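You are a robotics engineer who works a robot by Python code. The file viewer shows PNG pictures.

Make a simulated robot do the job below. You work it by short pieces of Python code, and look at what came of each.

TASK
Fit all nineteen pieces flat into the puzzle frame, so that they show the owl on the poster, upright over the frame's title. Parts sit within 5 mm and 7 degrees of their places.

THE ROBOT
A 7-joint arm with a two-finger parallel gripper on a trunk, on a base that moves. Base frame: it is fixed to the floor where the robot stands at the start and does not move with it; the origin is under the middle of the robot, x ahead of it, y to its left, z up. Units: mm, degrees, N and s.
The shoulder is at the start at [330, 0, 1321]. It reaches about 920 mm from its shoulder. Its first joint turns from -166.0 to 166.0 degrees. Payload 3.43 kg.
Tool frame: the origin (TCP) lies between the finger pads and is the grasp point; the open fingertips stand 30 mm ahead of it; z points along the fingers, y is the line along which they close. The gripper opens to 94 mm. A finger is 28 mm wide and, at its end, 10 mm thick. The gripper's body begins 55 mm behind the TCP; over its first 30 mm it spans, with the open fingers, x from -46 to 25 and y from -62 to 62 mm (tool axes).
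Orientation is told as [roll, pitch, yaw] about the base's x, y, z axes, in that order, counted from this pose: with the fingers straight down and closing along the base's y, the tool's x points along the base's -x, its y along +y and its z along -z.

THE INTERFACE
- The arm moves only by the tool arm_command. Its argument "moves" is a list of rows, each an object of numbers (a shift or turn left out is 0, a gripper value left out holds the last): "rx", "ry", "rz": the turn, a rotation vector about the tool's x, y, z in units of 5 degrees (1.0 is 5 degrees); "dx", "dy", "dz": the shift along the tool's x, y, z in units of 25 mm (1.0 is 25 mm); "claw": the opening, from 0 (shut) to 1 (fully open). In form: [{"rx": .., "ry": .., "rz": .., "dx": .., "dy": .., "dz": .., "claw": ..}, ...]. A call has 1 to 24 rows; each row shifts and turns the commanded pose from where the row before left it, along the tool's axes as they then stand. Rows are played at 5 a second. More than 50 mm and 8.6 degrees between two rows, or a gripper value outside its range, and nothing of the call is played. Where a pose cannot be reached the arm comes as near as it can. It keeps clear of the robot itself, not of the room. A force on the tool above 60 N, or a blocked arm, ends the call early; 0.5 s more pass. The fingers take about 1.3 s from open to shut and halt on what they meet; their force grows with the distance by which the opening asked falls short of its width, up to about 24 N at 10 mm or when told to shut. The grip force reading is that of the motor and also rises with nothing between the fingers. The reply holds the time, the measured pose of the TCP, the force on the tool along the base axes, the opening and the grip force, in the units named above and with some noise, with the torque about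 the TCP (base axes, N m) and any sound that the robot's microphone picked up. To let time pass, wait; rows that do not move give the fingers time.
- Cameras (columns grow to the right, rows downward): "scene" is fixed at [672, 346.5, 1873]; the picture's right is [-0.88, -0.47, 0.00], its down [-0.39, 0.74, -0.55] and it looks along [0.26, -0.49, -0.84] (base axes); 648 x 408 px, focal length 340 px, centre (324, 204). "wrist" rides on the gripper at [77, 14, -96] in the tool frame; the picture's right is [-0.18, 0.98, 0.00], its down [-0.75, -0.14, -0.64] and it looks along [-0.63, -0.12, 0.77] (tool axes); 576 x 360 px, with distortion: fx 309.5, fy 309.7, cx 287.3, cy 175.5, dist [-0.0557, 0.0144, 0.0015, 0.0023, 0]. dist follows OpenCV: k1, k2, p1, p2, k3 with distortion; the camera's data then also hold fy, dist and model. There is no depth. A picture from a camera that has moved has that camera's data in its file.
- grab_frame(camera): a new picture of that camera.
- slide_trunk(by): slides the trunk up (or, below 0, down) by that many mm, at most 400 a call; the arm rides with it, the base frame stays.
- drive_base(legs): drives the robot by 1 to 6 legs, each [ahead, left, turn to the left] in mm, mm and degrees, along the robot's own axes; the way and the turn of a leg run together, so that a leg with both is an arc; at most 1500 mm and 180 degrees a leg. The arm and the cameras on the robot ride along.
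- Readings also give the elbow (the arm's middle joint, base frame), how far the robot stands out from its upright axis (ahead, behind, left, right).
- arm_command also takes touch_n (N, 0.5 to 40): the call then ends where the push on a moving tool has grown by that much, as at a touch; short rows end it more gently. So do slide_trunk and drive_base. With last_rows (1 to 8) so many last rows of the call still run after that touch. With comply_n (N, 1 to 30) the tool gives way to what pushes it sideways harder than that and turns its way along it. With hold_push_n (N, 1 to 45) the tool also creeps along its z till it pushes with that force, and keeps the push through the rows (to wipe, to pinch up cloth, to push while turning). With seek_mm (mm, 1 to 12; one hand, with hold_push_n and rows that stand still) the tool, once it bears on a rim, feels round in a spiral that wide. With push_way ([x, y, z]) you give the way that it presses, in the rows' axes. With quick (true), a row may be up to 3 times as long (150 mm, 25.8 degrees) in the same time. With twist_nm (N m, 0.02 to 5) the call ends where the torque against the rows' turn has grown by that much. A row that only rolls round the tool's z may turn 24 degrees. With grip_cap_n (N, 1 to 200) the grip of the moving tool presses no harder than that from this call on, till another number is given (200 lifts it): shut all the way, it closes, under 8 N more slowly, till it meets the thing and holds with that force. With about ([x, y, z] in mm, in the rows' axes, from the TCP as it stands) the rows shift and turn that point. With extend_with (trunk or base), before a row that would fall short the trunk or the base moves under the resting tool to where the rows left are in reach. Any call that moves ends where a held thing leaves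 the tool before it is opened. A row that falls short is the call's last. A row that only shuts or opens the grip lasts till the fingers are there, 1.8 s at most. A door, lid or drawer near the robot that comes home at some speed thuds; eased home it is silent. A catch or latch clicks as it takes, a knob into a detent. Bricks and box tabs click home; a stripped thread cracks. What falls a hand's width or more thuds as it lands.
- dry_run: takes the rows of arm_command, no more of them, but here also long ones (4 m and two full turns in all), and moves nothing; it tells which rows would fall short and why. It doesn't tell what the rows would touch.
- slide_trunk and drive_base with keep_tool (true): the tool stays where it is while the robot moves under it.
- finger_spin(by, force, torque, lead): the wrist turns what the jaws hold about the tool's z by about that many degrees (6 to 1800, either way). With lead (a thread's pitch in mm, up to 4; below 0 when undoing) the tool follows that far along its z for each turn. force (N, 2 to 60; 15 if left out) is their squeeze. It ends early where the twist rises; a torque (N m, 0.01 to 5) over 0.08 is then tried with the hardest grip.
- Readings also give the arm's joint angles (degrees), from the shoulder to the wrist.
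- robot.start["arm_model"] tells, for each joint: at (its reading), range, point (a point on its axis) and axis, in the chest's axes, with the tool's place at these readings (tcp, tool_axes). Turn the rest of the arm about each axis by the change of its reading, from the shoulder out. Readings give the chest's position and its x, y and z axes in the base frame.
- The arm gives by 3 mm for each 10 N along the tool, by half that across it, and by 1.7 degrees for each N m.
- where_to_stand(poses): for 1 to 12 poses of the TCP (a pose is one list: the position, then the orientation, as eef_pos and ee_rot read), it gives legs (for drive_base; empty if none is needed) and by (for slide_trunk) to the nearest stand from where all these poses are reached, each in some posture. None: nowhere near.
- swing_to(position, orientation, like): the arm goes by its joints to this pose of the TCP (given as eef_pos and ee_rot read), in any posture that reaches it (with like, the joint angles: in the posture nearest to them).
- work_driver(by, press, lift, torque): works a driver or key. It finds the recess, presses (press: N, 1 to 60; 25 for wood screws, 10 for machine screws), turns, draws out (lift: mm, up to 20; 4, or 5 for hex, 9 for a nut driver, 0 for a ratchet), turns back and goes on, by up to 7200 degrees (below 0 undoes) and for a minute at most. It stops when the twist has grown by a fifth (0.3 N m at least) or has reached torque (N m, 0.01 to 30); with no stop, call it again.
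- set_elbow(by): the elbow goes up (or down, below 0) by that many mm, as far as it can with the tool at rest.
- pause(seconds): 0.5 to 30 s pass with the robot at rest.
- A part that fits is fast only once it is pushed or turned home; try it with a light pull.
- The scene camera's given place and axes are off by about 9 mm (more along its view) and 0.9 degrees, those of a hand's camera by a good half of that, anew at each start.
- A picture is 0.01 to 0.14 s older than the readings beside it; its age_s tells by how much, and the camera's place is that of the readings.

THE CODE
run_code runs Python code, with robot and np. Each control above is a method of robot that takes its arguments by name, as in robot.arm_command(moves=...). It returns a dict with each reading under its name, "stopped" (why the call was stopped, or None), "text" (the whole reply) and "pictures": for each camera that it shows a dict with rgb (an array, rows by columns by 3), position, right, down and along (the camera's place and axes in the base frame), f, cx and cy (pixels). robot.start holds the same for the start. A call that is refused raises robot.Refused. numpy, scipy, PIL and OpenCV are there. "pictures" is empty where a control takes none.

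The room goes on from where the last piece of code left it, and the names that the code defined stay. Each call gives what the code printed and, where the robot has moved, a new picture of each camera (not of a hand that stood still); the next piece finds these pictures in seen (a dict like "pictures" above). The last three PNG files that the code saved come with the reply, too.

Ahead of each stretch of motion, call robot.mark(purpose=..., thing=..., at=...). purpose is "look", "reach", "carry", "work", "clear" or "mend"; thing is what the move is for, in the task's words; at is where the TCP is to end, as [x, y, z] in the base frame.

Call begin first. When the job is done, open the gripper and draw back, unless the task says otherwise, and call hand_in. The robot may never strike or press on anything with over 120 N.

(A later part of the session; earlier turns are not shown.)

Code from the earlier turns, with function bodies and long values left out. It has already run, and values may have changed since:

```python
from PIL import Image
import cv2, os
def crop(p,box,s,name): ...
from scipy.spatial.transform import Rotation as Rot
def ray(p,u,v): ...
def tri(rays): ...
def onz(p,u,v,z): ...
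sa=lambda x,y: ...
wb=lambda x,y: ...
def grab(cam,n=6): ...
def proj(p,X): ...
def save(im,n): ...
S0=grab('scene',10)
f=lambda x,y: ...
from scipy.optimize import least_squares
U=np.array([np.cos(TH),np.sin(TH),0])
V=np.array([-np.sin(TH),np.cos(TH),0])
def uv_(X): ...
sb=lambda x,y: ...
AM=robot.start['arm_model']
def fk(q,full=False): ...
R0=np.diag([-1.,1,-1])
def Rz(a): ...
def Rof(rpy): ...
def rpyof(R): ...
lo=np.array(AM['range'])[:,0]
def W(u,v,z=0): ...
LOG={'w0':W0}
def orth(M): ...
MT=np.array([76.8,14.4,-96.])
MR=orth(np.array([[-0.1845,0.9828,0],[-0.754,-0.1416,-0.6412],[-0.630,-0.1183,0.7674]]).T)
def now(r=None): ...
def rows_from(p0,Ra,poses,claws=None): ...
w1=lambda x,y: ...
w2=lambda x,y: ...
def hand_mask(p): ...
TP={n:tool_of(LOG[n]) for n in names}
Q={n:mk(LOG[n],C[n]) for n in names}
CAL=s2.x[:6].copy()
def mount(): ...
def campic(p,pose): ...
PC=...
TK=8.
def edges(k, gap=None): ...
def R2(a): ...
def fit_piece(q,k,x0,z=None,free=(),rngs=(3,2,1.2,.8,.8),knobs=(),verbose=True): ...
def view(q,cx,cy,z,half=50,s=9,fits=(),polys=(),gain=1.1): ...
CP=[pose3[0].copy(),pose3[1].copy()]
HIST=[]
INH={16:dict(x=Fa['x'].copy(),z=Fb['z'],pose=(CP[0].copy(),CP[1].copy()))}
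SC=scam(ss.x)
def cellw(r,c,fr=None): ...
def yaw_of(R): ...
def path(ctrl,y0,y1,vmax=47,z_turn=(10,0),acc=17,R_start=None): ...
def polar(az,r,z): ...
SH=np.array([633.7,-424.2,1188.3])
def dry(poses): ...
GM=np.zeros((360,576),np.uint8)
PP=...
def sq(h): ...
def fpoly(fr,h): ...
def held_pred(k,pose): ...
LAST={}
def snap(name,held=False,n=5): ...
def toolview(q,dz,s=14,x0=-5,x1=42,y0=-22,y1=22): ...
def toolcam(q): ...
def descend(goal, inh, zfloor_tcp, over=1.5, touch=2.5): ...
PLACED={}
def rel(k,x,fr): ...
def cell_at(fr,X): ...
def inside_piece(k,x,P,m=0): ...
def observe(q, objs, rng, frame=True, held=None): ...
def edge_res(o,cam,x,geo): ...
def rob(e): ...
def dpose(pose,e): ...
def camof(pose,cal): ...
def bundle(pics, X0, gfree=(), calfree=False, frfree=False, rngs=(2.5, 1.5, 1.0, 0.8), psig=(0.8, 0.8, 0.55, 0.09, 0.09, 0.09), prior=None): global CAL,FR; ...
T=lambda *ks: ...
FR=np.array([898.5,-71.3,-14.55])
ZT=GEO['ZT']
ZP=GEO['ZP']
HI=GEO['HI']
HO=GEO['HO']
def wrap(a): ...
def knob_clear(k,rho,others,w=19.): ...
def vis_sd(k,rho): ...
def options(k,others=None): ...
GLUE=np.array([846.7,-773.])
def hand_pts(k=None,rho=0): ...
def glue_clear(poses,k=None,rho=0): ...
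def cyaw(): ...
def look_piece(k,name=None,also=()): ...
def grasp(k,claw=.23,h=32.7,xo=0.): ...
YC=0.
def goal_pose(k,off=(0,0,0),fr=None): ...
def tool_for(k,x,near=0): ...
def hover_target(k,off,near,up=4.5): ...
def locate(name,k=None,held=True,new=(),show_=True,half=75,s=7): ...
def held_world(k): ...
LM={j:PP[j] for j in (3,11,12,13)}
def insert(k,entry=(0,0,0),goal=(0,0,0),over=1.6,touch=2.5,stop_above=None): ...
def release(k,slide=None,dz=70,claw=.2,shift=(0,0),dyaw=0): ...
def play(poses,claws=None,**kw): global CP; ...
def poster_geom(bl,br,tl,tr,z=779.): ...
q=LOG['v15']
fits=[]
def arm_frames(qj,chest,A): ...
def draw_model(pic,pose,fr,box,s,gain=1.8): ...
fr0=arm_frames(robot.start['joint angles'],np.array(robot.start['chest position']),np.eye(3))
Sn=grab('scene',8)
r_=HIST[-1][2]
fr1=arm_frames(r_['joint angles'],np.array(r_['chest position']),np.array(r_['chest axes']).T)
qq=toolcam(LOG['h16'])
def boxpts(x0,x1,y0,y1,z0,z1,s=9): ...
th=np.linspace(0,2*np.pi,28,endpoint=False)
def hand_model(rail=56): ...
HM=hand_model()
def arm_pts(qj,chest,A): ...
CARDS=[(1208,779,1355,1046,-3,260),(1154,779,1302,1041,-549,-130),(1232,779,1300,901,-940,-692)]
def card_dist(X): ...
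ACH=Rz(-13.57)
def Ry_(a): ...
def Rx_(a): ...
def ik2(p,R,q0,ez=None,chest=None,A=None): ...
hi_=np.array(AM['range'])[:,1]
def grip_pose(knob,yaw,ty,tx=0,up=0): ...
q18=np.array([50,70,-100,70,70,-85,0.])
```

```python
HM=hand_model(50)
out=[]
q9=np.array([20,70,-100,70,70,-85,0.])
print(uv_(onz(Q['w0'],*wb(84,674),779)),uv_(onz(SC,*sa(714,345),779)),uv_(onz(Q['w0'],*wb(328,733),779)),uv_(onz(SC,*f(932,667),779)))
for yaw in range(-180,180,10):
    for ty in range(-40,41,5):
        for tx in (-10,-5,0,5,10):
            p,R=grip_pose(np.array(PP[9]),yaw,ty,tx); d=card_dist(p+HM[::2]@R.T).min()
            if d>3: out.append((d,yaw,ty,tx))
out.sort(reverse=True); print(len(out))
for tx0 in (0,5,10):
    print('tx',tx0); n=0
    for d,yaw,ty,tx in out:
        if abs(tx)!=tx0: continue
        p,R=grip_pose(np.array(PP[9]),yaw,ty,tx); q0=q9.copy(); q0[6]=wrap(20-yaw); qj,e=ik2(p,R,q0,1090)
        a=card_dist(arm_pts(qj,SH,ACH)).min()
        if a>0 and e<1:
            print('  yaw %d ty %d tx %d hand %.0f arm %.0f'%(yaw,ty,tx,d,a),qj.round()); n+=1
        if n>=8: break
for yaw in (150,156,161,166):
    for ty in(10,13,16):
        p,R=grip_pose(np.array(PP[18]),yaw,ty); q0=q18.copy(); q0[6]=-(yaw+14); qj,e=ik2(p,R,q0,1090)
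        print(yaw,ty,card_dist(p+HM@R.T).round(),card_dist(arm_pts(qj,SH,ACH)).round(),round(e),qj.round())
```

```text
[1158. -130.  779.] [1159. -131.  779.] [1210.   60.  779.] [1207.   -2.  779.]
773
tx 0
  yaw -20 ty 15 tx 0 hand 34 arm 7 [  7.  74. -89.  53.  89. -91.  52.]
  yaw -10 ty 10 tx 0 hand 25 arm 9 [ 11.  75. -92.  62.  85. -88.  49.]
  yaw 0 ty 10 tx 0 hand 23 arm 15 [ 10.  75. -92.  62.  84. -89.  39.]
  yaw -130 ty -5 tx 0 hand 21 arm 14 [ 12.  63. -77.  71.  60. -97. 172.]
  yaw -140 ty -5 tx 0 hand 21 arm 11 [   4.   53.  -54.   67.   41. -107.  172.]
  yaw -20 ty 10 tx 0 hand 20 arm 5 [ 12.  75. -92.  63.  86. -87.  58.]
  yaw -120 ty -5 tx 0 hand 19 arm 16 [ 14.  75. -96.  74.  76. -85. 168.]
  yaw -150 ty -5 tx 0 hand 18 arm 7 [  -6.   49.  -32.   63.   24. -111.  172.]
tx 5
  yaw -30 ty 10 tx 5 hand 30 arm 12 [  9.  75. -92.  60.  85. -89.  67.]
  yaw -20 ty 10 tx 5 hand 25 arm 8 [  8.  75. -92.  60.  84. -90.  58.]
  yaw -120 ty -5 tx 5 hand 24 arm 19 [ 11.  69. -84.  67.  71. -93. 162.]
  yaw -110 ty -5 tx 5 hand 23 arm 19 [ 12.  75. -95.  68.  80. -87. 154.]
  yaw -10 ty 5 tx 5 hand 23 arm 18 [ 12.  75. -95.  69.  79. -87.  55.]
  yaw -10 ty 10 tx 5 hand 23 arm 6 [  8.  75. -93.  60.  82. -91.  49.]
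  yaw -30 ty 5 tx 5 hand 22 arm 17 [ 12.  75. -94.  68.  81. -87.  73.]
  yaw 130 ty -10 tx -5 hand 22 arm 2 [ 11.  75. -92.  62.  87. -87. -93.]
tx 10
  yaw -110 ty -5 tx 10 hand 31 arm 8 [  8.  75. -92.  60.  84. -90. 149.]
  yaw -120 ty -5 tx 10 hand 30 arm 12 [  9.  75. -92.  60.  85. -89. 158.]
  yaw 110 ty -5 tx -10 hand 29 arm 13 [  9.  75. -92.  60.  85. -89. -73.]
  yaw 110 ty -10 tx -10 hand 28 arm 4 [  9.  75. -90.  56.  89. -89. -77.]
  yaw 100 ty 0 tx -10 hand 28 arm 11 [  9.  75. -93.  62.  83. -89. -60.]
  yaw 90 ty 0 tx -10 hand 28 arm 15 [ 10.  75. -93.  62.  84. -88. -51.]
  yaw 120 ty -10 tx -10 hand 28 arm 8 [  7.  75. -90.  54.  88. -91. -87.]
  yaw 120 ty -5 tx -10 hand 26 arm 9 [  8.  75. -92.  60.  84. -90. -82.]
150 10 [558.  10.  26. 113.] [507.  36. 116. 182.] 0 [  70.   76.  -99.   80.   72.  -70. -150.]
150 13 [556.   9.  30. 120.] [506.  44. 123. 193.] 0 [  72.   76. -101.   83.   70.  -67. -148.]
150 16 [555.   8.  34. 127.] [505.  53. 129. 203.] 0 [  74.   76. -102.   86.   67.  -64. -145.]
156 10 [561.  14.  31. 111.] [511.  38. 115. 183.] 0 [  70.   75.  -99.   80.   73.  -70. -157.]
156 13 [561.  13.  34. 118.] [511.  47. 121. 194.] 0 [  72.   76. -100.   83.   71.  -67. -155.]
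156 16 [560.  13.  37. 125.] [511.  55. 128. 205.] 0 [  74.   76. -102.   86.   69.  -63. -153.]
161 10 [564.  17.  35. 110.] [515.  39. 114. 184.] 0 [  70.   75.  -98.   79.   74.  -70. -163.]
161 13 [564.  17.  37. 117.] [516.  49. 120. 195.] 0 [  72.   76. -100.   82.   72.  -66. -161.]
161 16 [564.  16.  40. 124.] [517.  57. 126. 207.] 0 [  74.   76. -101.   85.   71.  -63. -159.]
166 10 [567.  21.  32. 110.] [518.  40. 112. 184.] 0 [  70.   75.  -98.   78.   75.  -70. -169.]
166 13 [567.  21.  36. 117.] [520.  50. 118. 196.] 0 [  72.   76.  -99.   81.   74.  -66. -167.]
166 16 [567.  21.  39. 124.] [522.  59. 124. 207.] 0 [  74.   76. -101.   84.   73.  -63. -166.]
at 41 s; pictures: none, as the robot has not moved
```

```python
TILT=[np.zeros(3),np.eye(3),0.]
def to_real(p,R): return p+R@TILT[0],R@TILT[1]
def to_virt(p,R): Rv=R@TILT[1].T; return p-Rv@TILT[0],Rv
def set_tilt(ty,tx=0):
    global CP
    pr=to_real(*CP); RX=Ry_(ty)@Rx_(tx); e=np.array([0,0,30.]); TILT[:]=[e-RX@e,RX,ty]; CP=list(to_virt(*pr))
def mount(cal=None):
    cal=CAL if cal is None else cal; return TILT[0]+TILT[1]@(MT+cal[:3]),TILT[1]@MR@Rot.from_rotvec(np.radians(cal[3:6])).as_matrix()
def camof(pose,cal):
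    t,Rm=mount(cal); return pose[0]+pose[1]@t,pose[1]@Rm
def real_rows(poses,claws=None):
    rows=rows_from(*to_real(*CP),[to_real(*x) for x in poses],claws); return rows
def dry(poses):
    k=max(1,int(np.ceil(len(poses)/24))); rows=real_rows(poses)
    print(len(poses),'rows, max step %.1f mm %.2f deg:'%(max(25*np.linalg.norm([r['dx'],r['dy'],r['dz']]) for r in rows),max(5*np.linalg.norm([r['rx'],r['ry'],r['rz']]) for r in rows)),robot.dry_run(moves=real_rows(poses[::-1][::k][::-1]))['text'])
import re
def play(poses,claws=None,split=None,**kw):
    global CP
    cuts=[0]+([split] if split and len(poses)>24 else [])+[len(poses)]
    chunks=[(i,min(i+24,b)) for a,b in zip(cuts[:-1],cuts[1:]) for i in range(a,b,24)]
    for i,i2 in chunks:
        ch=poses[i:i2]; rows=real_rows(ch,None if claws is None else claws[i:i2])
        r=robot.arm_command(moves=rows,**kw); CP=[np.array(ch[-1][0],float),ch[-1][1]]
        pc,Rc=now(r); pm,Rm=to_virt((pc+np.array(r['eef_pos']))/2,orth(Rc+Rof(r['ee_rot'])))
        r['pose']=(pm,Rm); dR=np.degrees(Rot.from_matrix(Rm@CP[1].T).as_rotvec())
        print('t',r['time'],'at',pm.round(1),rpyof(Rm).round(2),'meas-cmd',(pm-CP[0]).round(1),dR.round(2),'F',r['contact_force'],'w',r['gripper_width'],r['gripper_force'],'q',r['joint angles'],'el',np.round(r['elbow']).tolist())
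        known=('time','eef_pos','ee_rot','contact_force','torque','gripper_width','gripper_force','joint angles','elbow','trunk travel','robot x','stands out','chest','stopped in row')
        for l in r['text'].split('\n'):
            if not l.startswith(known): print('   >>',l)
        HIST.append((CP[0].copy(),CP[1].copy(),{k:v for k,v in r.items() if k!='pictures'},pc,Rc))
        if r['stopped']:
            print('STOPPED',r['stopped'][:90],'(of %d)'%len(ch))
            m=re.search(r'row (\d+)',r['stopped']); j=int(m.group(1))-1 if m else len(ch)-1
            best=min(range(max(0,j-3),j+1),key=lambda a:abs(ch[a][0][2]-pm[2]))
            CP=[np.r_[ch[best][0][:2],pm[2]],ch[best][1]]; break
    r['cmd']=CP[0].copy(); LAST['r']=r
    return r
YAW=[72.]
def cyaw(): 
    YAW[0]=YAW[0]+wrap(yaw_of(CP[1])-YAW[0]); return YAW[0]
def route(ctrl,y1,vmax=49.3,acc=18,z_turn=(10,15),rate=8.45,tilt_span=(0.,.7)):
    y0=cyaw(); w=Rot.from_matrix(Rof([0,0,y0]).T@CP[1]).as_rotvec()
    ps=path(ctrl,y0,y1,vmax=vmax,acc=acc,z_turn=z_turn); n=len(ps)
    if np.degrees(np.linalg.norm(w))>1:
        ps=path(ctrl,y0,y0+(y1-y0)*8.45/8.25,vmax=vmax-.8,acc=acc,z_turn=z_turn); n=len(ps); ys=np.degrees(np.unwrap(np.radians([y0]+[yaw_of(R) for p,R in ps])))[1:]; ys=y0+(ys-y0)*8.25/8.45
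        ps=[(p,Rof([0,0,y])) for (p,R),y in zip(ps,ys)]
    a=np.clip((np.arange(1,n+1)/n-tilt_span[0])/(tilt_span[1]-tilt_span[0]),0,1)
    LAST['y1']=y1
    return [(p,R@Rot.from_rotvec(w*(1-b)).as_matrix()) for (p,R),b in zip(ps,a)]
def go(ps,claws=None,**kw):
    r=play(ps,claws,**kw); YAW[0]=LAST['y1']; return r
def snap(name,held=False,n=5):
    p=grab('wrist',n); q=campic(p,LAST['r']['pose']); q['mask']=GM if held else hand_mask(p); q['X']=list(TILT); LOG[name]=q; return q
def look_piece(k,name=None,also=(),guess=None):
    name=name or 'p%da'%k; q=snap(name); F=fit_piece(q,k,PP[k] if guess is None else guess,z=ZT,rngs=(5,4,3,2,1.2,.8))
    B=bundle([dict(q=q,objs={k:(k,'ZT'),**{j:(j,'ZT') for j in also}},frame=False)],{k:F['x'],**{j:PP[j] for j in also}},rngs=(1.2,.8,.8),psig=(.01,.01,.5,.07,.07,.01))
    pose=B['poses'][0]; LAST['pk']=B['X'][k].copy(); LAST['vis']=pose
    print('piece at',B['X'][k].round(2),'dz',B['E'][0][2].round(2),'offset',(B['X'][k][:2]-pose[0][:2]).round(2),'above %.1f'%(pose[0][2]-ZT),'rho',round(wrap(yaw_of(pose[1])-B['X'][k][2]),2))
    qq=campic(q,pose); LOG[name]=qq
    save(view(qq,*B['X'][k][:2],ZT,55,7,[(k,dict(x=B['X'][k],pts=np.vstack([o['X'] for o in B['OB'][0]])))],gain=1.2),'a.png')
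def grasp(k,claw=.23,xo=0.):
    h=32.7+14*abs(np.sin(np.radians(TILT[2])))-abs(xo*np.tan(np.radians(TILT[2])))
    pv,Rv=LAST['vis']; x=LAST['pk']; y=yaw_of(Rv); d=np.r_[x[:2]-R2(y)@np.array([xo,YC]),ZT+h]-pv; Q_=CP[1]; p=CP[0].copy()
    ps=[(p+d*[.8,.8,.3],Q_),(p+d*[1,1,.72],Q_),(p+d*[1,1,.93],Q_),(p+d,Q_),(p+d,Q_)]
    r=play(ps,[claw]*4+[0])
    q=snap('p%db'%k,True); rho=wrap(y-x[2]); zr=r['pose'][0][2]-ZT
    qq=toolcam(q); F=fit_piece(qq,k,[xo,YC,-rho],z=-h,rngs=(3,2,1.2,.8,.8),free=('z',))
    zs=np.array([h,zr,-F['z']]); ws=1/np.array([.55,.55,max(F['sd'][-1]*1.3,.3)])**2; zh=float(zs@ws/ws.sum())
    F=fit_piece(qq,k,F['x'],z=-zh,rngs=(1.2,.8,.8)); INH[k]=np.r_[F['x'],zh]
    print('in hand',INH[k].round(2),'expected yaw',round(-rho,2),'heights',zs.round(2))
    save(view(qq,0,0,-zh,55,7,[(k,F)],gain=1.2),'a.png'); return r
def glue_clear(poses,k=None,rho=0):
    H=hand_pts(k,rho); best=999; poses=[to_real(*x) for x in [tuple(CP)]+list(poses)]
    for (p,R),(p2,R_2) in zip(poses[:-1],poses[1:]):
        for a in(0,.33,.67,1):
            X=p+(p2-p)*a+H@R.T; d=np.linalg.norm(X[:,:2]-GLUE,axis=1)
            for rad,top in((15,896),(25,845)): best=min(best,np.min(np.hypot(np.maximum(d-rad,0),np.maximum(X[:,2]-top,0))))
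    return round(best,1)
options(17)
k=17; pre=np.r_[PP[k][:2],ZT+55]
ctrl=[CP[0],polar(15,400,925),polar(-25,380,945),polar(-58,355,955),polar(-80,340,935),pre+[0,0,45],pre]
ps=route(ctrl,90); dry(ps); print(glue_clear(ps))
```

```text
piece 17 yaw 174 turn 171
  [-180 pick -6 place 165 clr 20 sd 0.95] [-165 pick 9 place -179 clr 20 sd 0.59] [-150 pick 24 place -164 clr 20 sd 0.42] [-135 pick 39 place -149 clr 20 sd 0.35] [-120 pick 54 place -134 clr 20 sd 0.31] [-105 pick 69 place -119 clr 20 sd 0.20] [-90 pick 84 place -104 clr 20 sd 0.15] [-75 pick 99 place -89 clr 20 sd 0.13] [-60 pick 114 place -74 clr 20 sd 0.11] [-45 pick 129 place -59 clr 20 sd 0.11] [-30 pick 144 place -44 clr 20 sd 0.11] [-15 pick 159 place -29 clr 20 sd 0.12] [0 pick 174 place -14 clr 20 sd 0.12] [15 pick -171 place 0 clr 20 sd 0.12] [30 pick -156 place 15 clr 20 sd 0.14] [45 pick -141 place 30 clr 20 sd 0.21] [60 pick -126 place 45 clr 20 sd 0.40] [75 pick -111 place 60 clr 20 sd 0.55] [90 pick -96 place 75 clr 20 sd 0.59] [105 pick -81 place 90 clr 20 sd 0.55] [120 pick -66 place 105 clr 20 sd 0.57] [135 pick -51 place 120 clr 20 sd 0.87] [150 pick -36 place 135 clr 20 sd 2.47] [165 pick -21 place 150 clr 20 sd 1.32]
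23 rows, max step 49.1 mm 0.93 deg: every row is in reach
35.3
at 41 s; pictures: scene, wrist
```

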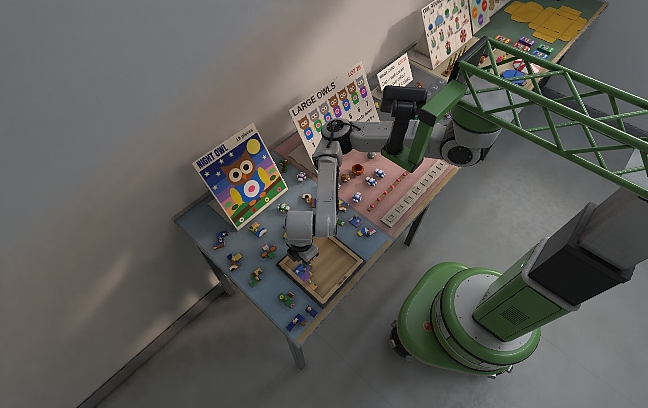

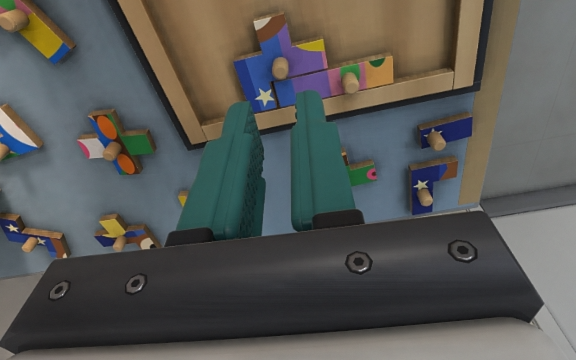

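```python
ps=route(ctrl,87)
robot.mark(purpose='reach',thing='moon corner puzzle piece',at=list(np.r_[PP[k][:2],ZT+32.7]))
r=go(ps,[.23]*len(ps)); look_piece(17)
```

```text
t 45.8 at [ 650.4 -756.9  841.4] [ 0.23 -0.14 86.92] meas-cmd [-0.6  0.1 -0.6] [ 0.15  0.23 -0.08] F [0.5, 0.1, -0.4] w 22.1 0.0 q [134.3, 84.5, -119.1, 141.2, 63.4, -77.0, -89.0] el [336.0, -647.0, 1138.0]
   >> joints allow a turn about the tool's z of: [280.0, -100.0]
piece 17 [ 648.87 -756.05  173.25] z 787.0 gap 0.52 rms 0.11 n 42/46 sd [0.11 0.08 0.29]
piece at [ 648.91 -756.01  173.23] dz 0.12 offset [-1.5   0.92] above 54.5 rho -86.31
at 46 s; pictures: scene, wrist, a.png
```

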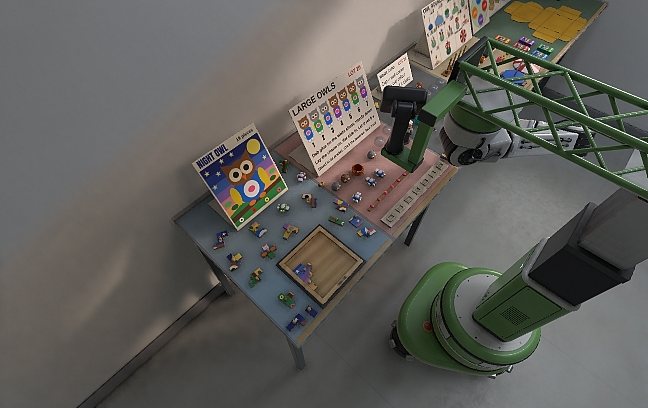

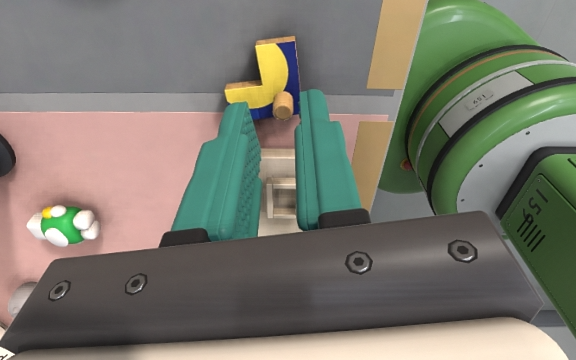

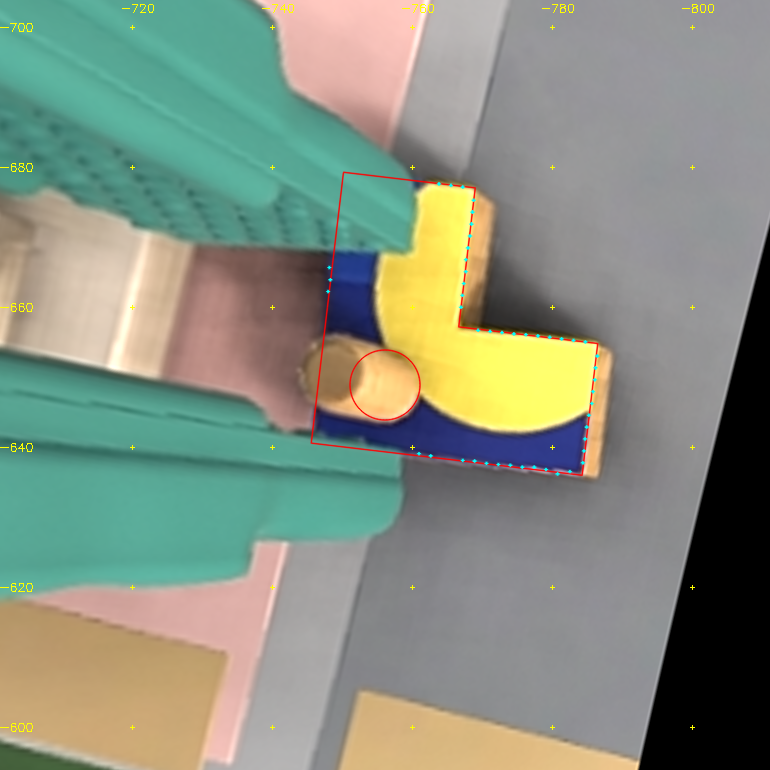

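```python
r=grasp(17)
DF=np.zeros(3)   # actual minus commanded at the frame, after slow moves
def plan_carry(k,entry,mids,near,d=None,lift=25,up=5.,z_turn=(20,15),**kw):
    d=-np.array(entry[:2],float) if d is None else np.array(d,float); d=d/max(np.linalg.norm(d),1e-6); dw=np.r_[R2(FR[2])@d,0]
    hv,ty=hover_target(k,entry,near,up); hv=hv-DF-dw*.8; st=hv-dw*1.8+[0,0,7]
    ps=route([CP[0],CP[0]+[0,0,lift]]+list(mids)+[st+[0,0,32],st],ty,z_turn=z_turn,**kw); n=len(ps); Q_=ps[-1][1]
    ps+=[(st+(hv-st)*a,Q_) for a in(.5,.8,1)]; LAST['split']=n; LAST['hv']=hv
    return ps
def locate(name,k=None,held=True,new=(),show_=True,half=75,s=7,loose=.25):
    q=snap(name,held); objs={j:(j,'ZP') for j in PLACED}; X0={j:PLACED[j] for j in PLACED}; prior={j:(loose,loose,loose) for j in PLACED}
    for j in new: prior[j]=(2,2,2)
    for j in LM:
        objs['t%d'%j]=(j,'ZT'); X0['t%d'%j]=np.array(LM[j]); prior['t%d'%j]=(.3,.3,.25)
    B=bundle([dict(q=q,objs=objs,held=(k,INH[k]) if held else None)],X0,prior=prior,rngs=(3,2,1.2,.8,.8),psig=(1.2,1.2,.6,.09,.09,.09))
    pose=B['poses'][0]; qq=campic(q,pose); LOG[name]=qq; LAST['r']['pose']=pose; LAST['B']=B
    print('located',pose[0].round(2),rpyof(pose[1]).round(2),'shift',B['E'][0].round(2),'sd',B['sdE'][0][:3].round(2),'vs cmd',(pose[0]-CP[0]).round(2),round(wrap(yaw_of(pose[1])-cyaw()),2))
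    DLOG.append((name,(pose[0]-CP[0]).round(2),round(wrap(yaw_of(pose[1])-cyaw()),2)))
    seen_={}
    for o in B['OB'][0]: seen_[o['key']]=seen_.get(o['key'],0)+len(o['p'])
    for j in PLACED:
        if seen_.get(j,0)>8:
            if j in new or np.abs(B['X'][j]-PLACED[j]).max()>.2: print('   piece',j,'n',seen_[j],rel(j,B['X'][j],FR).round(2),'was',rel(j,PLACED[j],FR).round(2),'sd',B['sdX'][j].round(2))
            PLACED[j]=B['X'][j]
    polys=[(fpoly(FR,HI),(255,0,255)),(fpoly(FR,HO),(255,0,255))]
    if held:
        F=fit_piece(toolcam(q),k,INH[k][:3],z=-INH[k][3],rngs=(1.2,.8,.8),verbose=False); print('   in hand now',F['x'].round(2),'n',F['n'],'rms %.2f'%F['rms'],'was',INH[k].round(2)); LAST['inh']=F['x']
        x=held_world(k); print('   held piece vs slot',rel(k,x,FR).round(2),'top above placed tops %.1f'%(pose[0][2]-INH[k][3]-ZP))
        polys.append(([(x[:2]+R2(x[2])@a,x[:2]+R2(x[2])@b) for a,b,n in edges(k)],(255,255,0)))
    if show_:
        c=cellw(*PC[k][1]); im=view(qq,c[0],c[1],ZP,half,s,[(j,dict(x=PLACED[j])) for j in PLACED],polys,gain=1.3)
        for o in B['OB'][0]:
            for X in o['X']: cv2.circle(im,(int((c[1]+half-X[1])*s),int((c[0]+half-X[0])*s)),1,(0,255,255),-1)
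        save(im,'a.png')
DLOG=[]
def insert(k,entry=(0,0,0),goal=(0,0,0),over=1.6,touch=2.5,stop_above=None):
    pm,Rm=LAST['r']['pose']; y=yaw_of(Rm); zh=INH[k][3]; o=CP[0]-pm
    exy,ey=tool_for(k,goal_pose(k,entry),y); gxy,gy=tool_for(k,goal_pose(k,goal),y)
    Qe=Rz(ey-y)@CP[1]; Qg=Rz(gy-y)@CP[1]; zf=ZP+zh; z=pm[2]; ze=zf+TK+.4   # ze: underside level with the rim
    print('correction',(R2(-FR[2])@(exy-pm[:2])).round(2),round(ey-y,2),'above entry %.1f'%(z-ze))
    ps=[(np.r_[exy,z-min(1.2,max(z-ze-1,0)*.3)],Qe)]
    if stop_above is not None:
        ps+=[(np.r_[exy,a],Qe) for a in np.linspace(ps[0][0][2],ze+stop_above,3)[1:]]
        return play([(p+o,R) for p,R in ps])
    while ps[-1][0][2]>ze+3.5: ps.append((np.r_[exy,ps[-1][0][2]-2.5],Qe))
    for zz,a in((ze+.5,0),(ze-1.2,0),(ze-3,0),(ze-4.8,.55),(zf+2,1),(zf+1,1),(zf,1),(zf-over/2,1),(zf-over,1)):
        if zz<ps[-1][0][2]-.2: ps.append((np.r_[exy+(gxy-exy)*a,zz],Qe if a<.5 else Qg))
    return play([(p+o,R) for p,R in ps],touch_n=touch)
k=17; ENT=(-1.2,1.2,0)
ps=plan_carry(k,ENT,[polar(-80,345,945),polar(-58,360,968),polar(-20,375,935),polar(15,395,890)],260,lift=60); dry(ps); print(glue_clear(ps,k,-INH[k][2]),LAST['split'],LAST['y1'])
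```

```text
t 48.0 at [ 649.1 -754.5  820.5] [ 0.31 -0.14 86.93] meas-cmd [-0.4  1.6  0.3] [ 0.16  0.3  -0.07] F [0.0, -0.1, 0.3] w 8.7 23.8 q [134.4, 82.6, -122.2, 139.6, 60.0, -76.1, -89.3] el [341.0, -645.0, 1125.0]
   >> joints allow a turn about the tool's z of: [280.0, -100.0]
piece 17 [-0.78 -0.33 86.43] z -33.9 gap 0.52 rms 0.09 n 37/38 sd [0.22 0.15 0.25 0.53]
piece 17 [-1.02 -0.19 86.41] z -33.3 gap 0.52 rms 0.09 n 37/38 sd [0.08 0.1  0.25]
in hand [-1.02 -0.19 86.41 33.28] expected yaw 86.31 heights [32.7  33.48 33.86]
29 rows, max step 37.9 mm 8.12 deg: every row is in reach
28.6 26 259.06679965231666
at 48 s; pictures: scene, wrist, a.png
```

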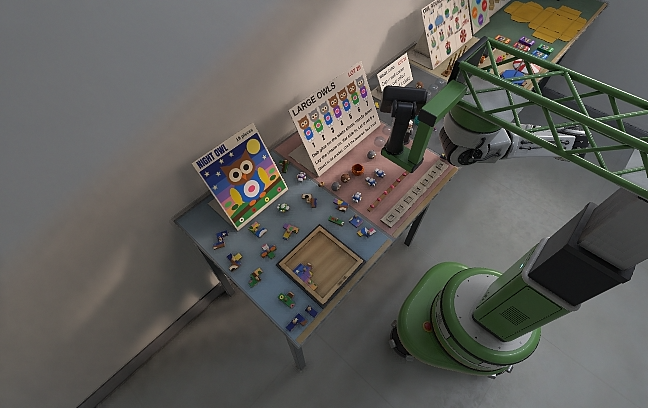

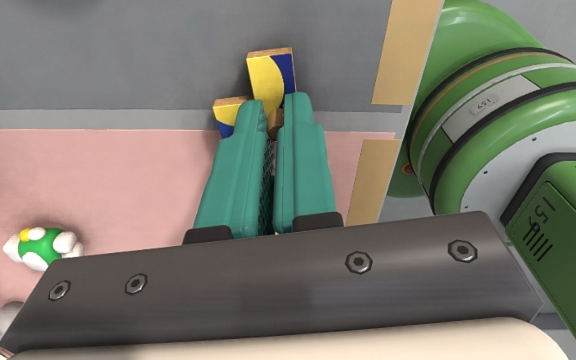

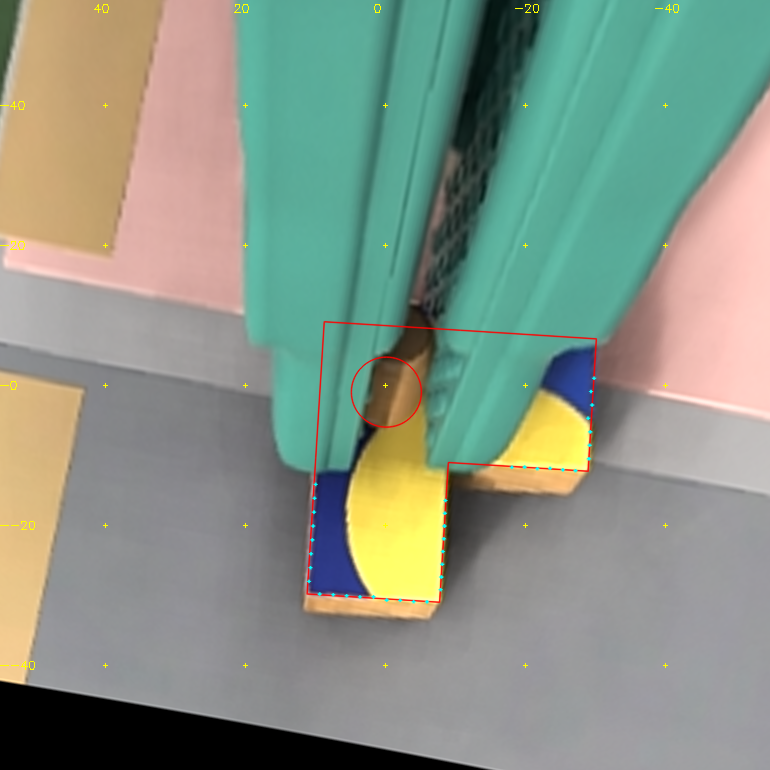

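```python
ps=plan_carry(k,ENT,[polar(-80,345,945),polar(-58,360,968),polar(-20,375,935),polar(15,395,890)],260,lift=60,z_turn=(8,8)); print(len(ps),LAST['split'],glue_clear(ps,k,-INH[k][2]))
robot.mark(purpose='carry',thing='moon corner puzzle piece',at=list(LAST['hv']-[0,0,13]))
r=go(ps,split=LAST['split'] if LAST['split']<=24 else None)
locate('h17',17)
```

```text
27 24 28.6
t 53.2 at [ 951.9 -163.   845.4] [  -0.27    0.01 -100.91] meas-cmd [-2.   2.8 -0.4] [0.07 0.27 0.03] F [0.6, -0.2, -1.4] w 8.7 24.0 q [3.6, 80.9, -110.1, 127.6, 70.5, -79.9, -145.2] el [992.0, -497.0, 1122.0]
   >> joints allow a turn about the tool's z of: [330.0, -30.0]
t 54.0 at [ 953.  -166.   839.3] [  -0.32   -0.06 -100.95] meas-cmd [-1.9  1.4  0.6] [ 0.    0.33 -0.02] F [0.2, -0.1, -0.4] w 8.7 23.7 q [4.0, 80.4, -110.9, 127.3, 69.7, -79.5, -145.7] el [992.0, -497.0, 1118.0]
   >> joints allow a turn about the tool's z of: [330.0, -30.0]
located [ 953.87 -165.75  839.43] [  -0.35   -0.09 -101.  ] shift [ 0.86  0.22  0.1  -0.02  0.03 -0.05] sd [0.09 0.32 0.48] vs cmd [-1.    1.63  0.69] -0.07
   in hand now [-0.8  -0.24 86.8 ] n 37 rms 0.08 was [-1.02 -0.19 86.41 33.28]
   held piece vs slot [-3.34  3.03 -0.07] top above placed tops 14.1
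at 54 s; pictures: scene, wrist, a.png
```

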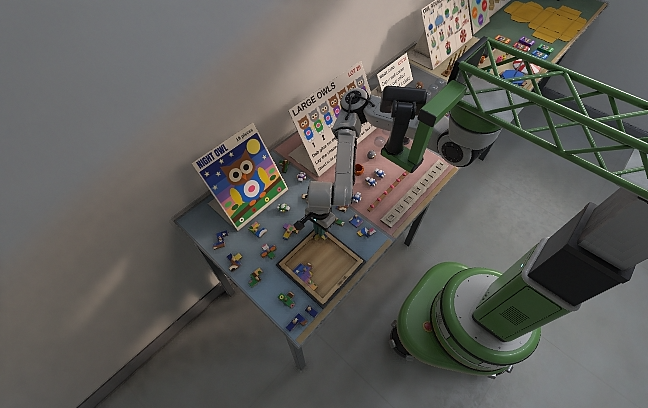

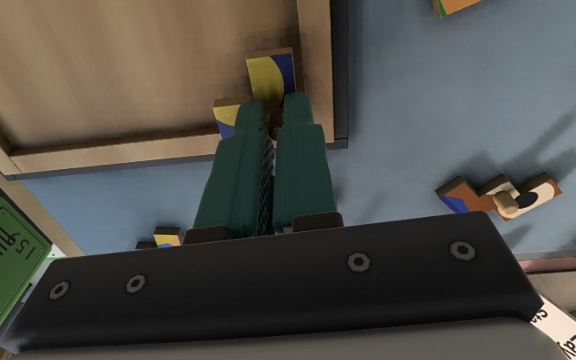

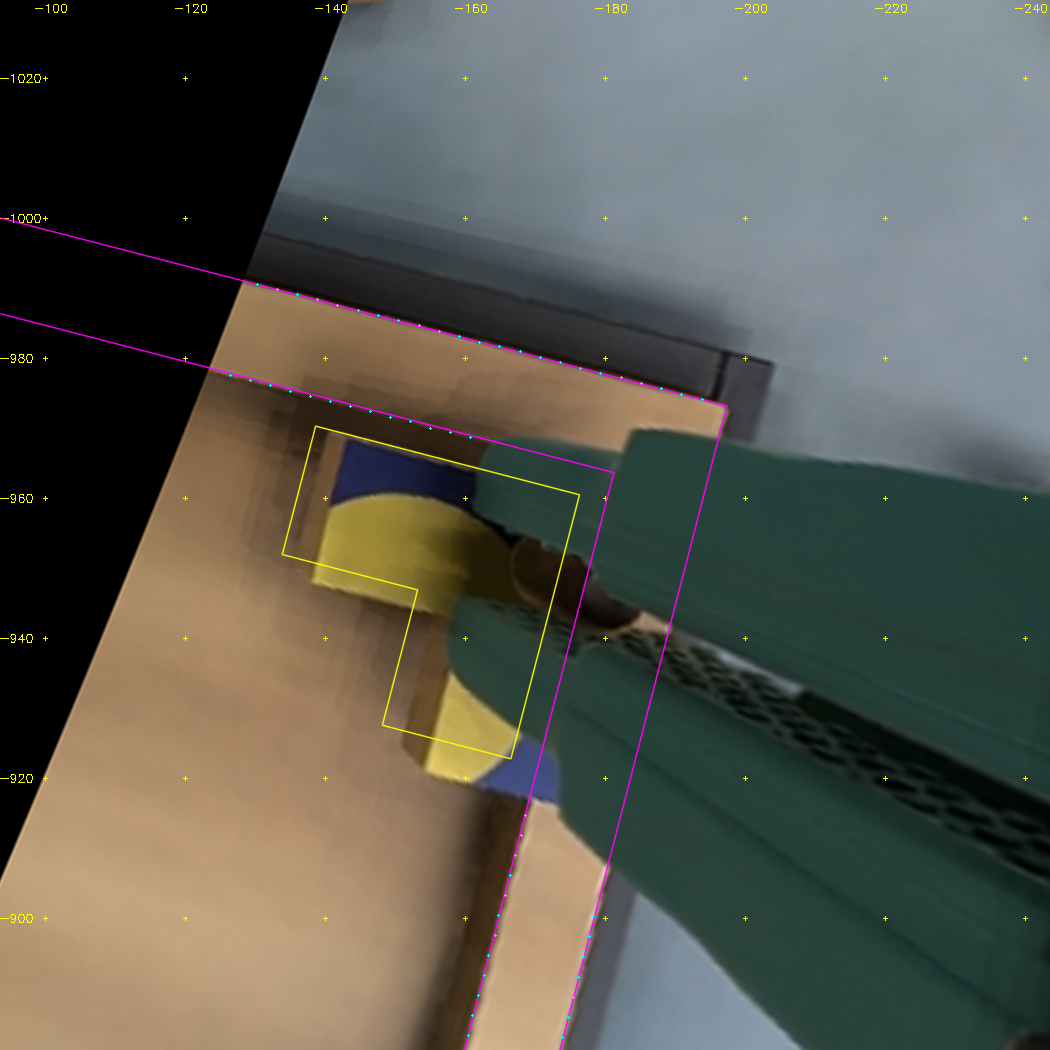

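```python
INH[17][:3]=(INH[17][:3]+LAST['inh'])/2
r=insert(17,ENT,(0,0,0))
locate('d17',17)
```

```text
correction [ 1.96 -1.78] -0.13 above entry 5.7
t 56.6 at [ 955.9 -170.1  825.6] [  -0.28   -0.05 -100.92] meas-cmd [-1.3  0.9  2.6] [0.01 0.29 0.14] F [0.3, -0.2, 1.6] w 8.7 24.0 q [4.5, 79.4, -112.6, 126.2, 68.0, -78.6, -146.5] el [988.0, -503.0, 1107.0]
   >> joints allow a turn about the tool's z of: [340.0, -30.0]
STOPPED stopped in row 10: the force on the tool changed by as much as was asked; the commanded po (of 11)
located [ 956.29 -169.21  825.79] [  -0.3    -0.08 -101.  ] shift [ 0.44  0.91  0.19 -0.03  0.02 -0.07] sd [0.09 0.31 0.44] vs cmd [-0.89  1.84  0.19] 0.06
   in hand now [-0.87 -0.19 86.75] n 36 rms 0.06 was [-0.91 -0.21 86.61 33.28]
   held piece vs slot [-0.11  0.17  0.13] top above placed tops 0.5
at 57 s; pictures: scene, wrist, a.png
```

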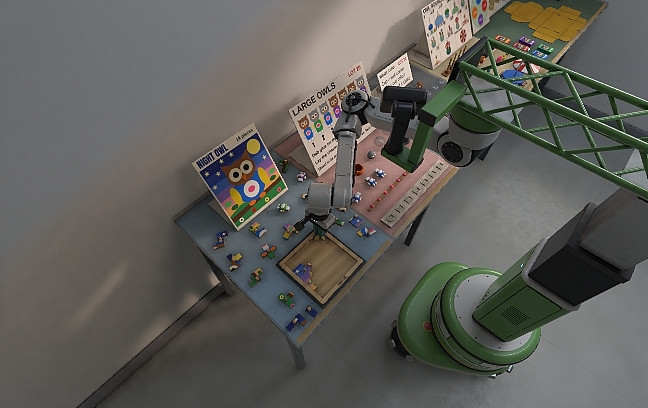

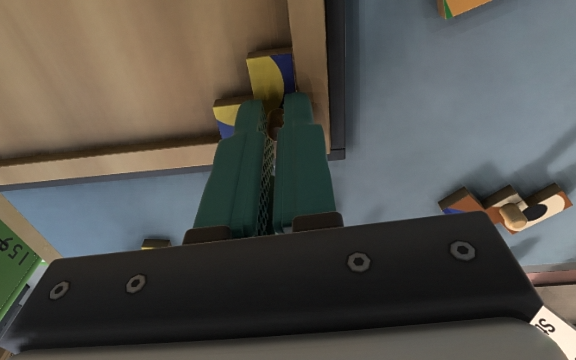

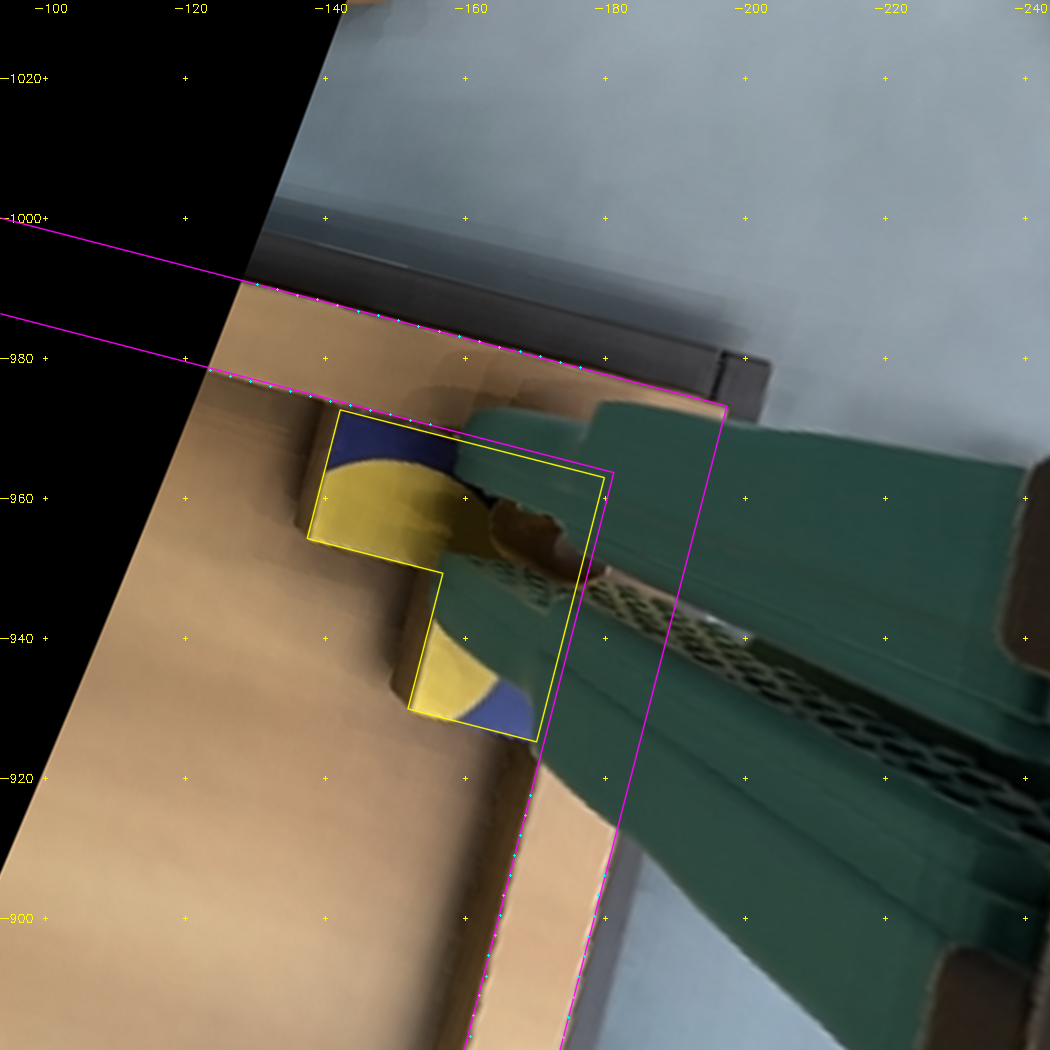

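```python
def release(k,slide=None,dz=70,claw=.2,shift=(0,0),dyaw=0):
    p=CP[0].copy(); Q_=CP[1]; ps=[]; cl=[]; x=held_world(k); y0=cyaw()
    if slide is not None:
        d=np.r_[R2(FR[2])@np.array(slide[:2]),0]; x=x+np.r_[d[:2],slide[2]]
        for a in(.5,1,1): ps.append((p+d*a+[0,0,.2],Rz(slide[2]*a)@Q_)); cl.append(0)
        p,Q_=ps[-1]
    e=p+[shift[0],shift[1],dz]
    robot.mark(purpose='clear',thing='puzzle piece just placed',at=list(e))
    up=[(p,Q_),(p+[0,0,5],Q_),(p+[0,0,19],Q_),(p+[shift[0]*.5,shift[1]*.5,19+(dz-19)*.65],Rz(dyaw/2)@Q_),(e,Rz(dyaw)@Q_)]
    r=play(ps+up,cl+[claw]*len(up)); PLACED[k]=x; return r
r=release(17,slide=(.8,-.85,-.1),dyaw=-12)
locate('v17',17,held=False,new=(17,))
def sim(ps,k=None,verbose=True):
    qj=np.array(LAST['r']['joint angles']); ez=LAST['r']['elbow'][2]; out=[]
    extra=np.zeros((0,3))
    if k is not None:
        I=INH[k]; e=np.array([I[:2]+R2(I[2])@a for ab in edges(k) for a in ab[:2]]); extra=np.vstack([np.c_[e,np.full(len(e),-I[3]-t)] for t in(0,8)])@R0
    for p,R in ps:
        pr,Rr=to_real(p,R); qj,e=ik2(pr,Rr,qj); H=np.vstack([pr+HM@Rr.T,p+extra@R.T]); A=arm_pts(qj,SH,ACH); X=np.vstack([H,A])
        d=np.linalg.norm(X[:,:2]-GLUE,axis=1); g=min(np.min(np.hypot(np.maximum(d-rad,0),np.maximum(X[:,2]-top,0))) for rad,top in((15,896),(25,845)))
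        out.append((card_dist(H).min(),card_dist(A).min(),g,H[:,2].min()-779,A[:,2].min()-779,e,qj[6],fk(qj,True)[2][3][2]+SH[2]))
    out=np.array(out)
    if verbose:
        for n,c in zip(('hand-card','arm-card','glue','hand low','arm low','ik','q7','elbow z'),out.T): print('%9s'%n,' '.join('%4.0f'%a for a in c))
    return out
set_tilt(12); k=18; pre=np.r_[PP[k][:2],ZT+58]
ctrl=[CP[0],polar(15,375,930),W(1090,-400,960),W(1120,-600,955),W(1190,-620,910),pre+[0,0,25],pre]
ps=route(ctrl,164,z_turn=(0,130),tilt_span=(.1,.7)); dry(ps); o=sim(ps)
```

```text
t 58.9 at [ 957.  -171.4  895.3] [  -0.05    0.15 -113.17] meas-cmd [-0.8  0.7 -0.5] [ 0.15 -0.01 -0.  ] F [-0.6, -0.1, 0.1] w 18.9 0.0 q [5.8, 83.6, -103.3, 131.2, 76.4, -84.2, -133.5] el [992.0, -509.0, 1142.0]
   >> joints allow a turn about the tool's z of: [310.0, -40.0]
located [ 956.57 -171.12  895.88] [  -0.05    0.21 -113.18] shift [-0.4   0.26  0.55  0.06 -0.02 -0.01] sd [0.19 0.18 0.22] vs cmd [-1.17  0.96  0.09] -0.02
   piece 17 n 64 [ 0.64 -0.38  0.  ] was [ 0.69 -0.68  0.03] sd [0.19 0.16 0.38]
21 rows, max step 45.8 mm 5.20 deg: would fall short: row 8 (row 8: joint 4, 6 at its end (1 is at the shoulder); short by 33.0 mm and 4.0 degrees; another posture of the arm reaches the last pose; with extend_with the robot looks for a place from which the rows are in reach)
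hand-card  226  217  192  166  142  132  128  124  120  117  114  111  107  102   96   82   60   41   21   20   19
 arm-card  155  159  170  187  210  223  221  218  219  219  218  217  216  215  212  206  175  130   85   58   52
     glue  276  258  234  217  208  202   62   67   84  104  123  122   96   80   80   94  108  113   96   83   79
 hand low   89   95  104  112  119  125  129  134  137  141  143  145  146  146  143  136  118   94   68   45   33
  arm low  281  285  293  299  305  311  122  121  119  119  120  122  124  125  128  136  149  152  156  153  152
       ik    0    0    0    0    0    0    0    3    0    0    0    0    0    0    0    0    0    0    0    0    0
       q7 -132 -129 -128 -128 -129 -130 -140 -143 -145 -149 -152 -155 -158 -161 -163 -165 -166 -168 -170 -172 -172
  elbow z 1142 1146 1153 1159 1165 1170  992  991  989  990  991  993  995  996  999 1006 1019 1022 1026 1023 1022
at 59 s; pictures: scene, wrist, a.png
```

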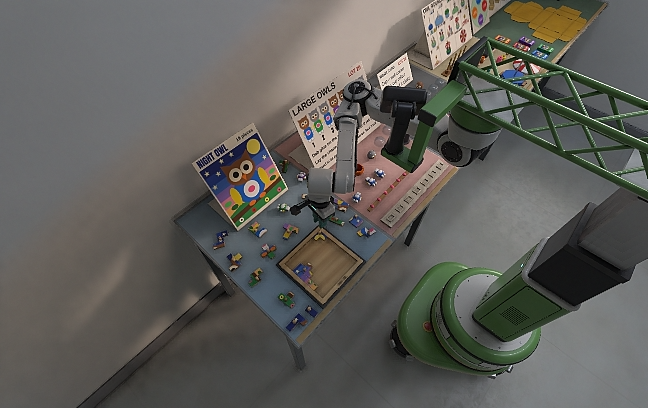

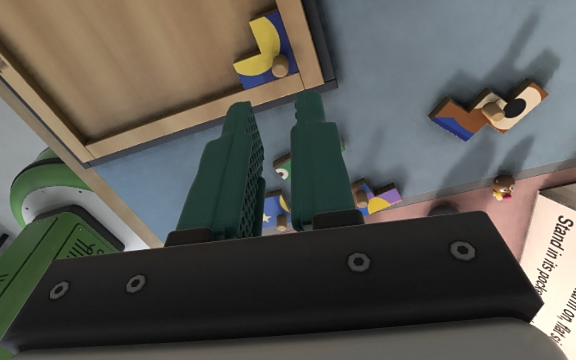

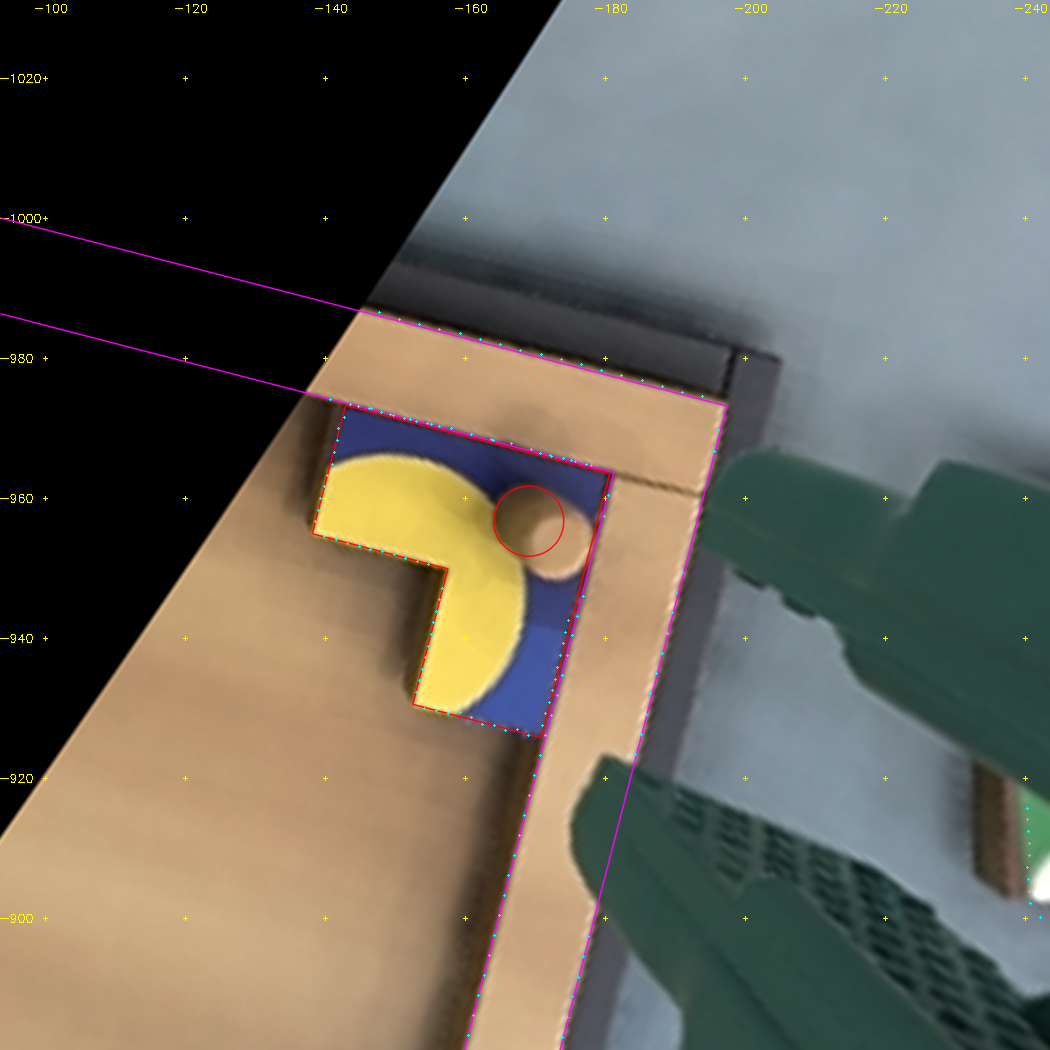

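```python
q=LOG['v17']; save(view(q,1065,-290,ZT,55,7,gain=1.4),'a.png')
ctrl=[CP[0],polar(20,420,925),W(1140,-380,950),W(1145,-590,952),W(1195,-622,910),pre+[0,0,25],pre]
ps=route(ctrl,162,z_turn=(0,130),tilt_span=(.35,.85)); dry(ps); o=sim(ps)
```

```text
20 rows, max step 48.0 mm 5.71 deg: every row is in reach
hand-card  224  208  184  150  119  102   85   77   70   65   62   61   62   65   63   52   41   22   19   18
 arm-card  155  159  168  182  198  186  179  174  170  167  166  165  166  170  170  169  135   88   63   57
     glue  277  262  242  226  216  213  210  208  212  205  173  145  122  109  112  114  127  154  140  130
 hand low   89   96  106  113  119  123  127  130  133  135  137  139  140  140  137  125   97   69   45   33
  arm low  281  286  296  304  311  315  319  322  324  326  327  327  327  326  322  309  281  253  230  218
       ik    0    0    0    0    0    0    0    0    0    0    0    0    0    0    0    0    0    0    0    0
       q7 -132 -130 -130 -131 -131 -132 -133 -135 -137 -139 -141 -144 -146 -147 -149 -153 -157 -160 -161 -161
  elbow z 1142 1147 1156 1163 1169 1175 1180 1182 1185 1186 1187 1187 1186 1185 1181 1171 1153 1136 1122 1116
at 59 s; pictures: scene, wrist, a.png
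```

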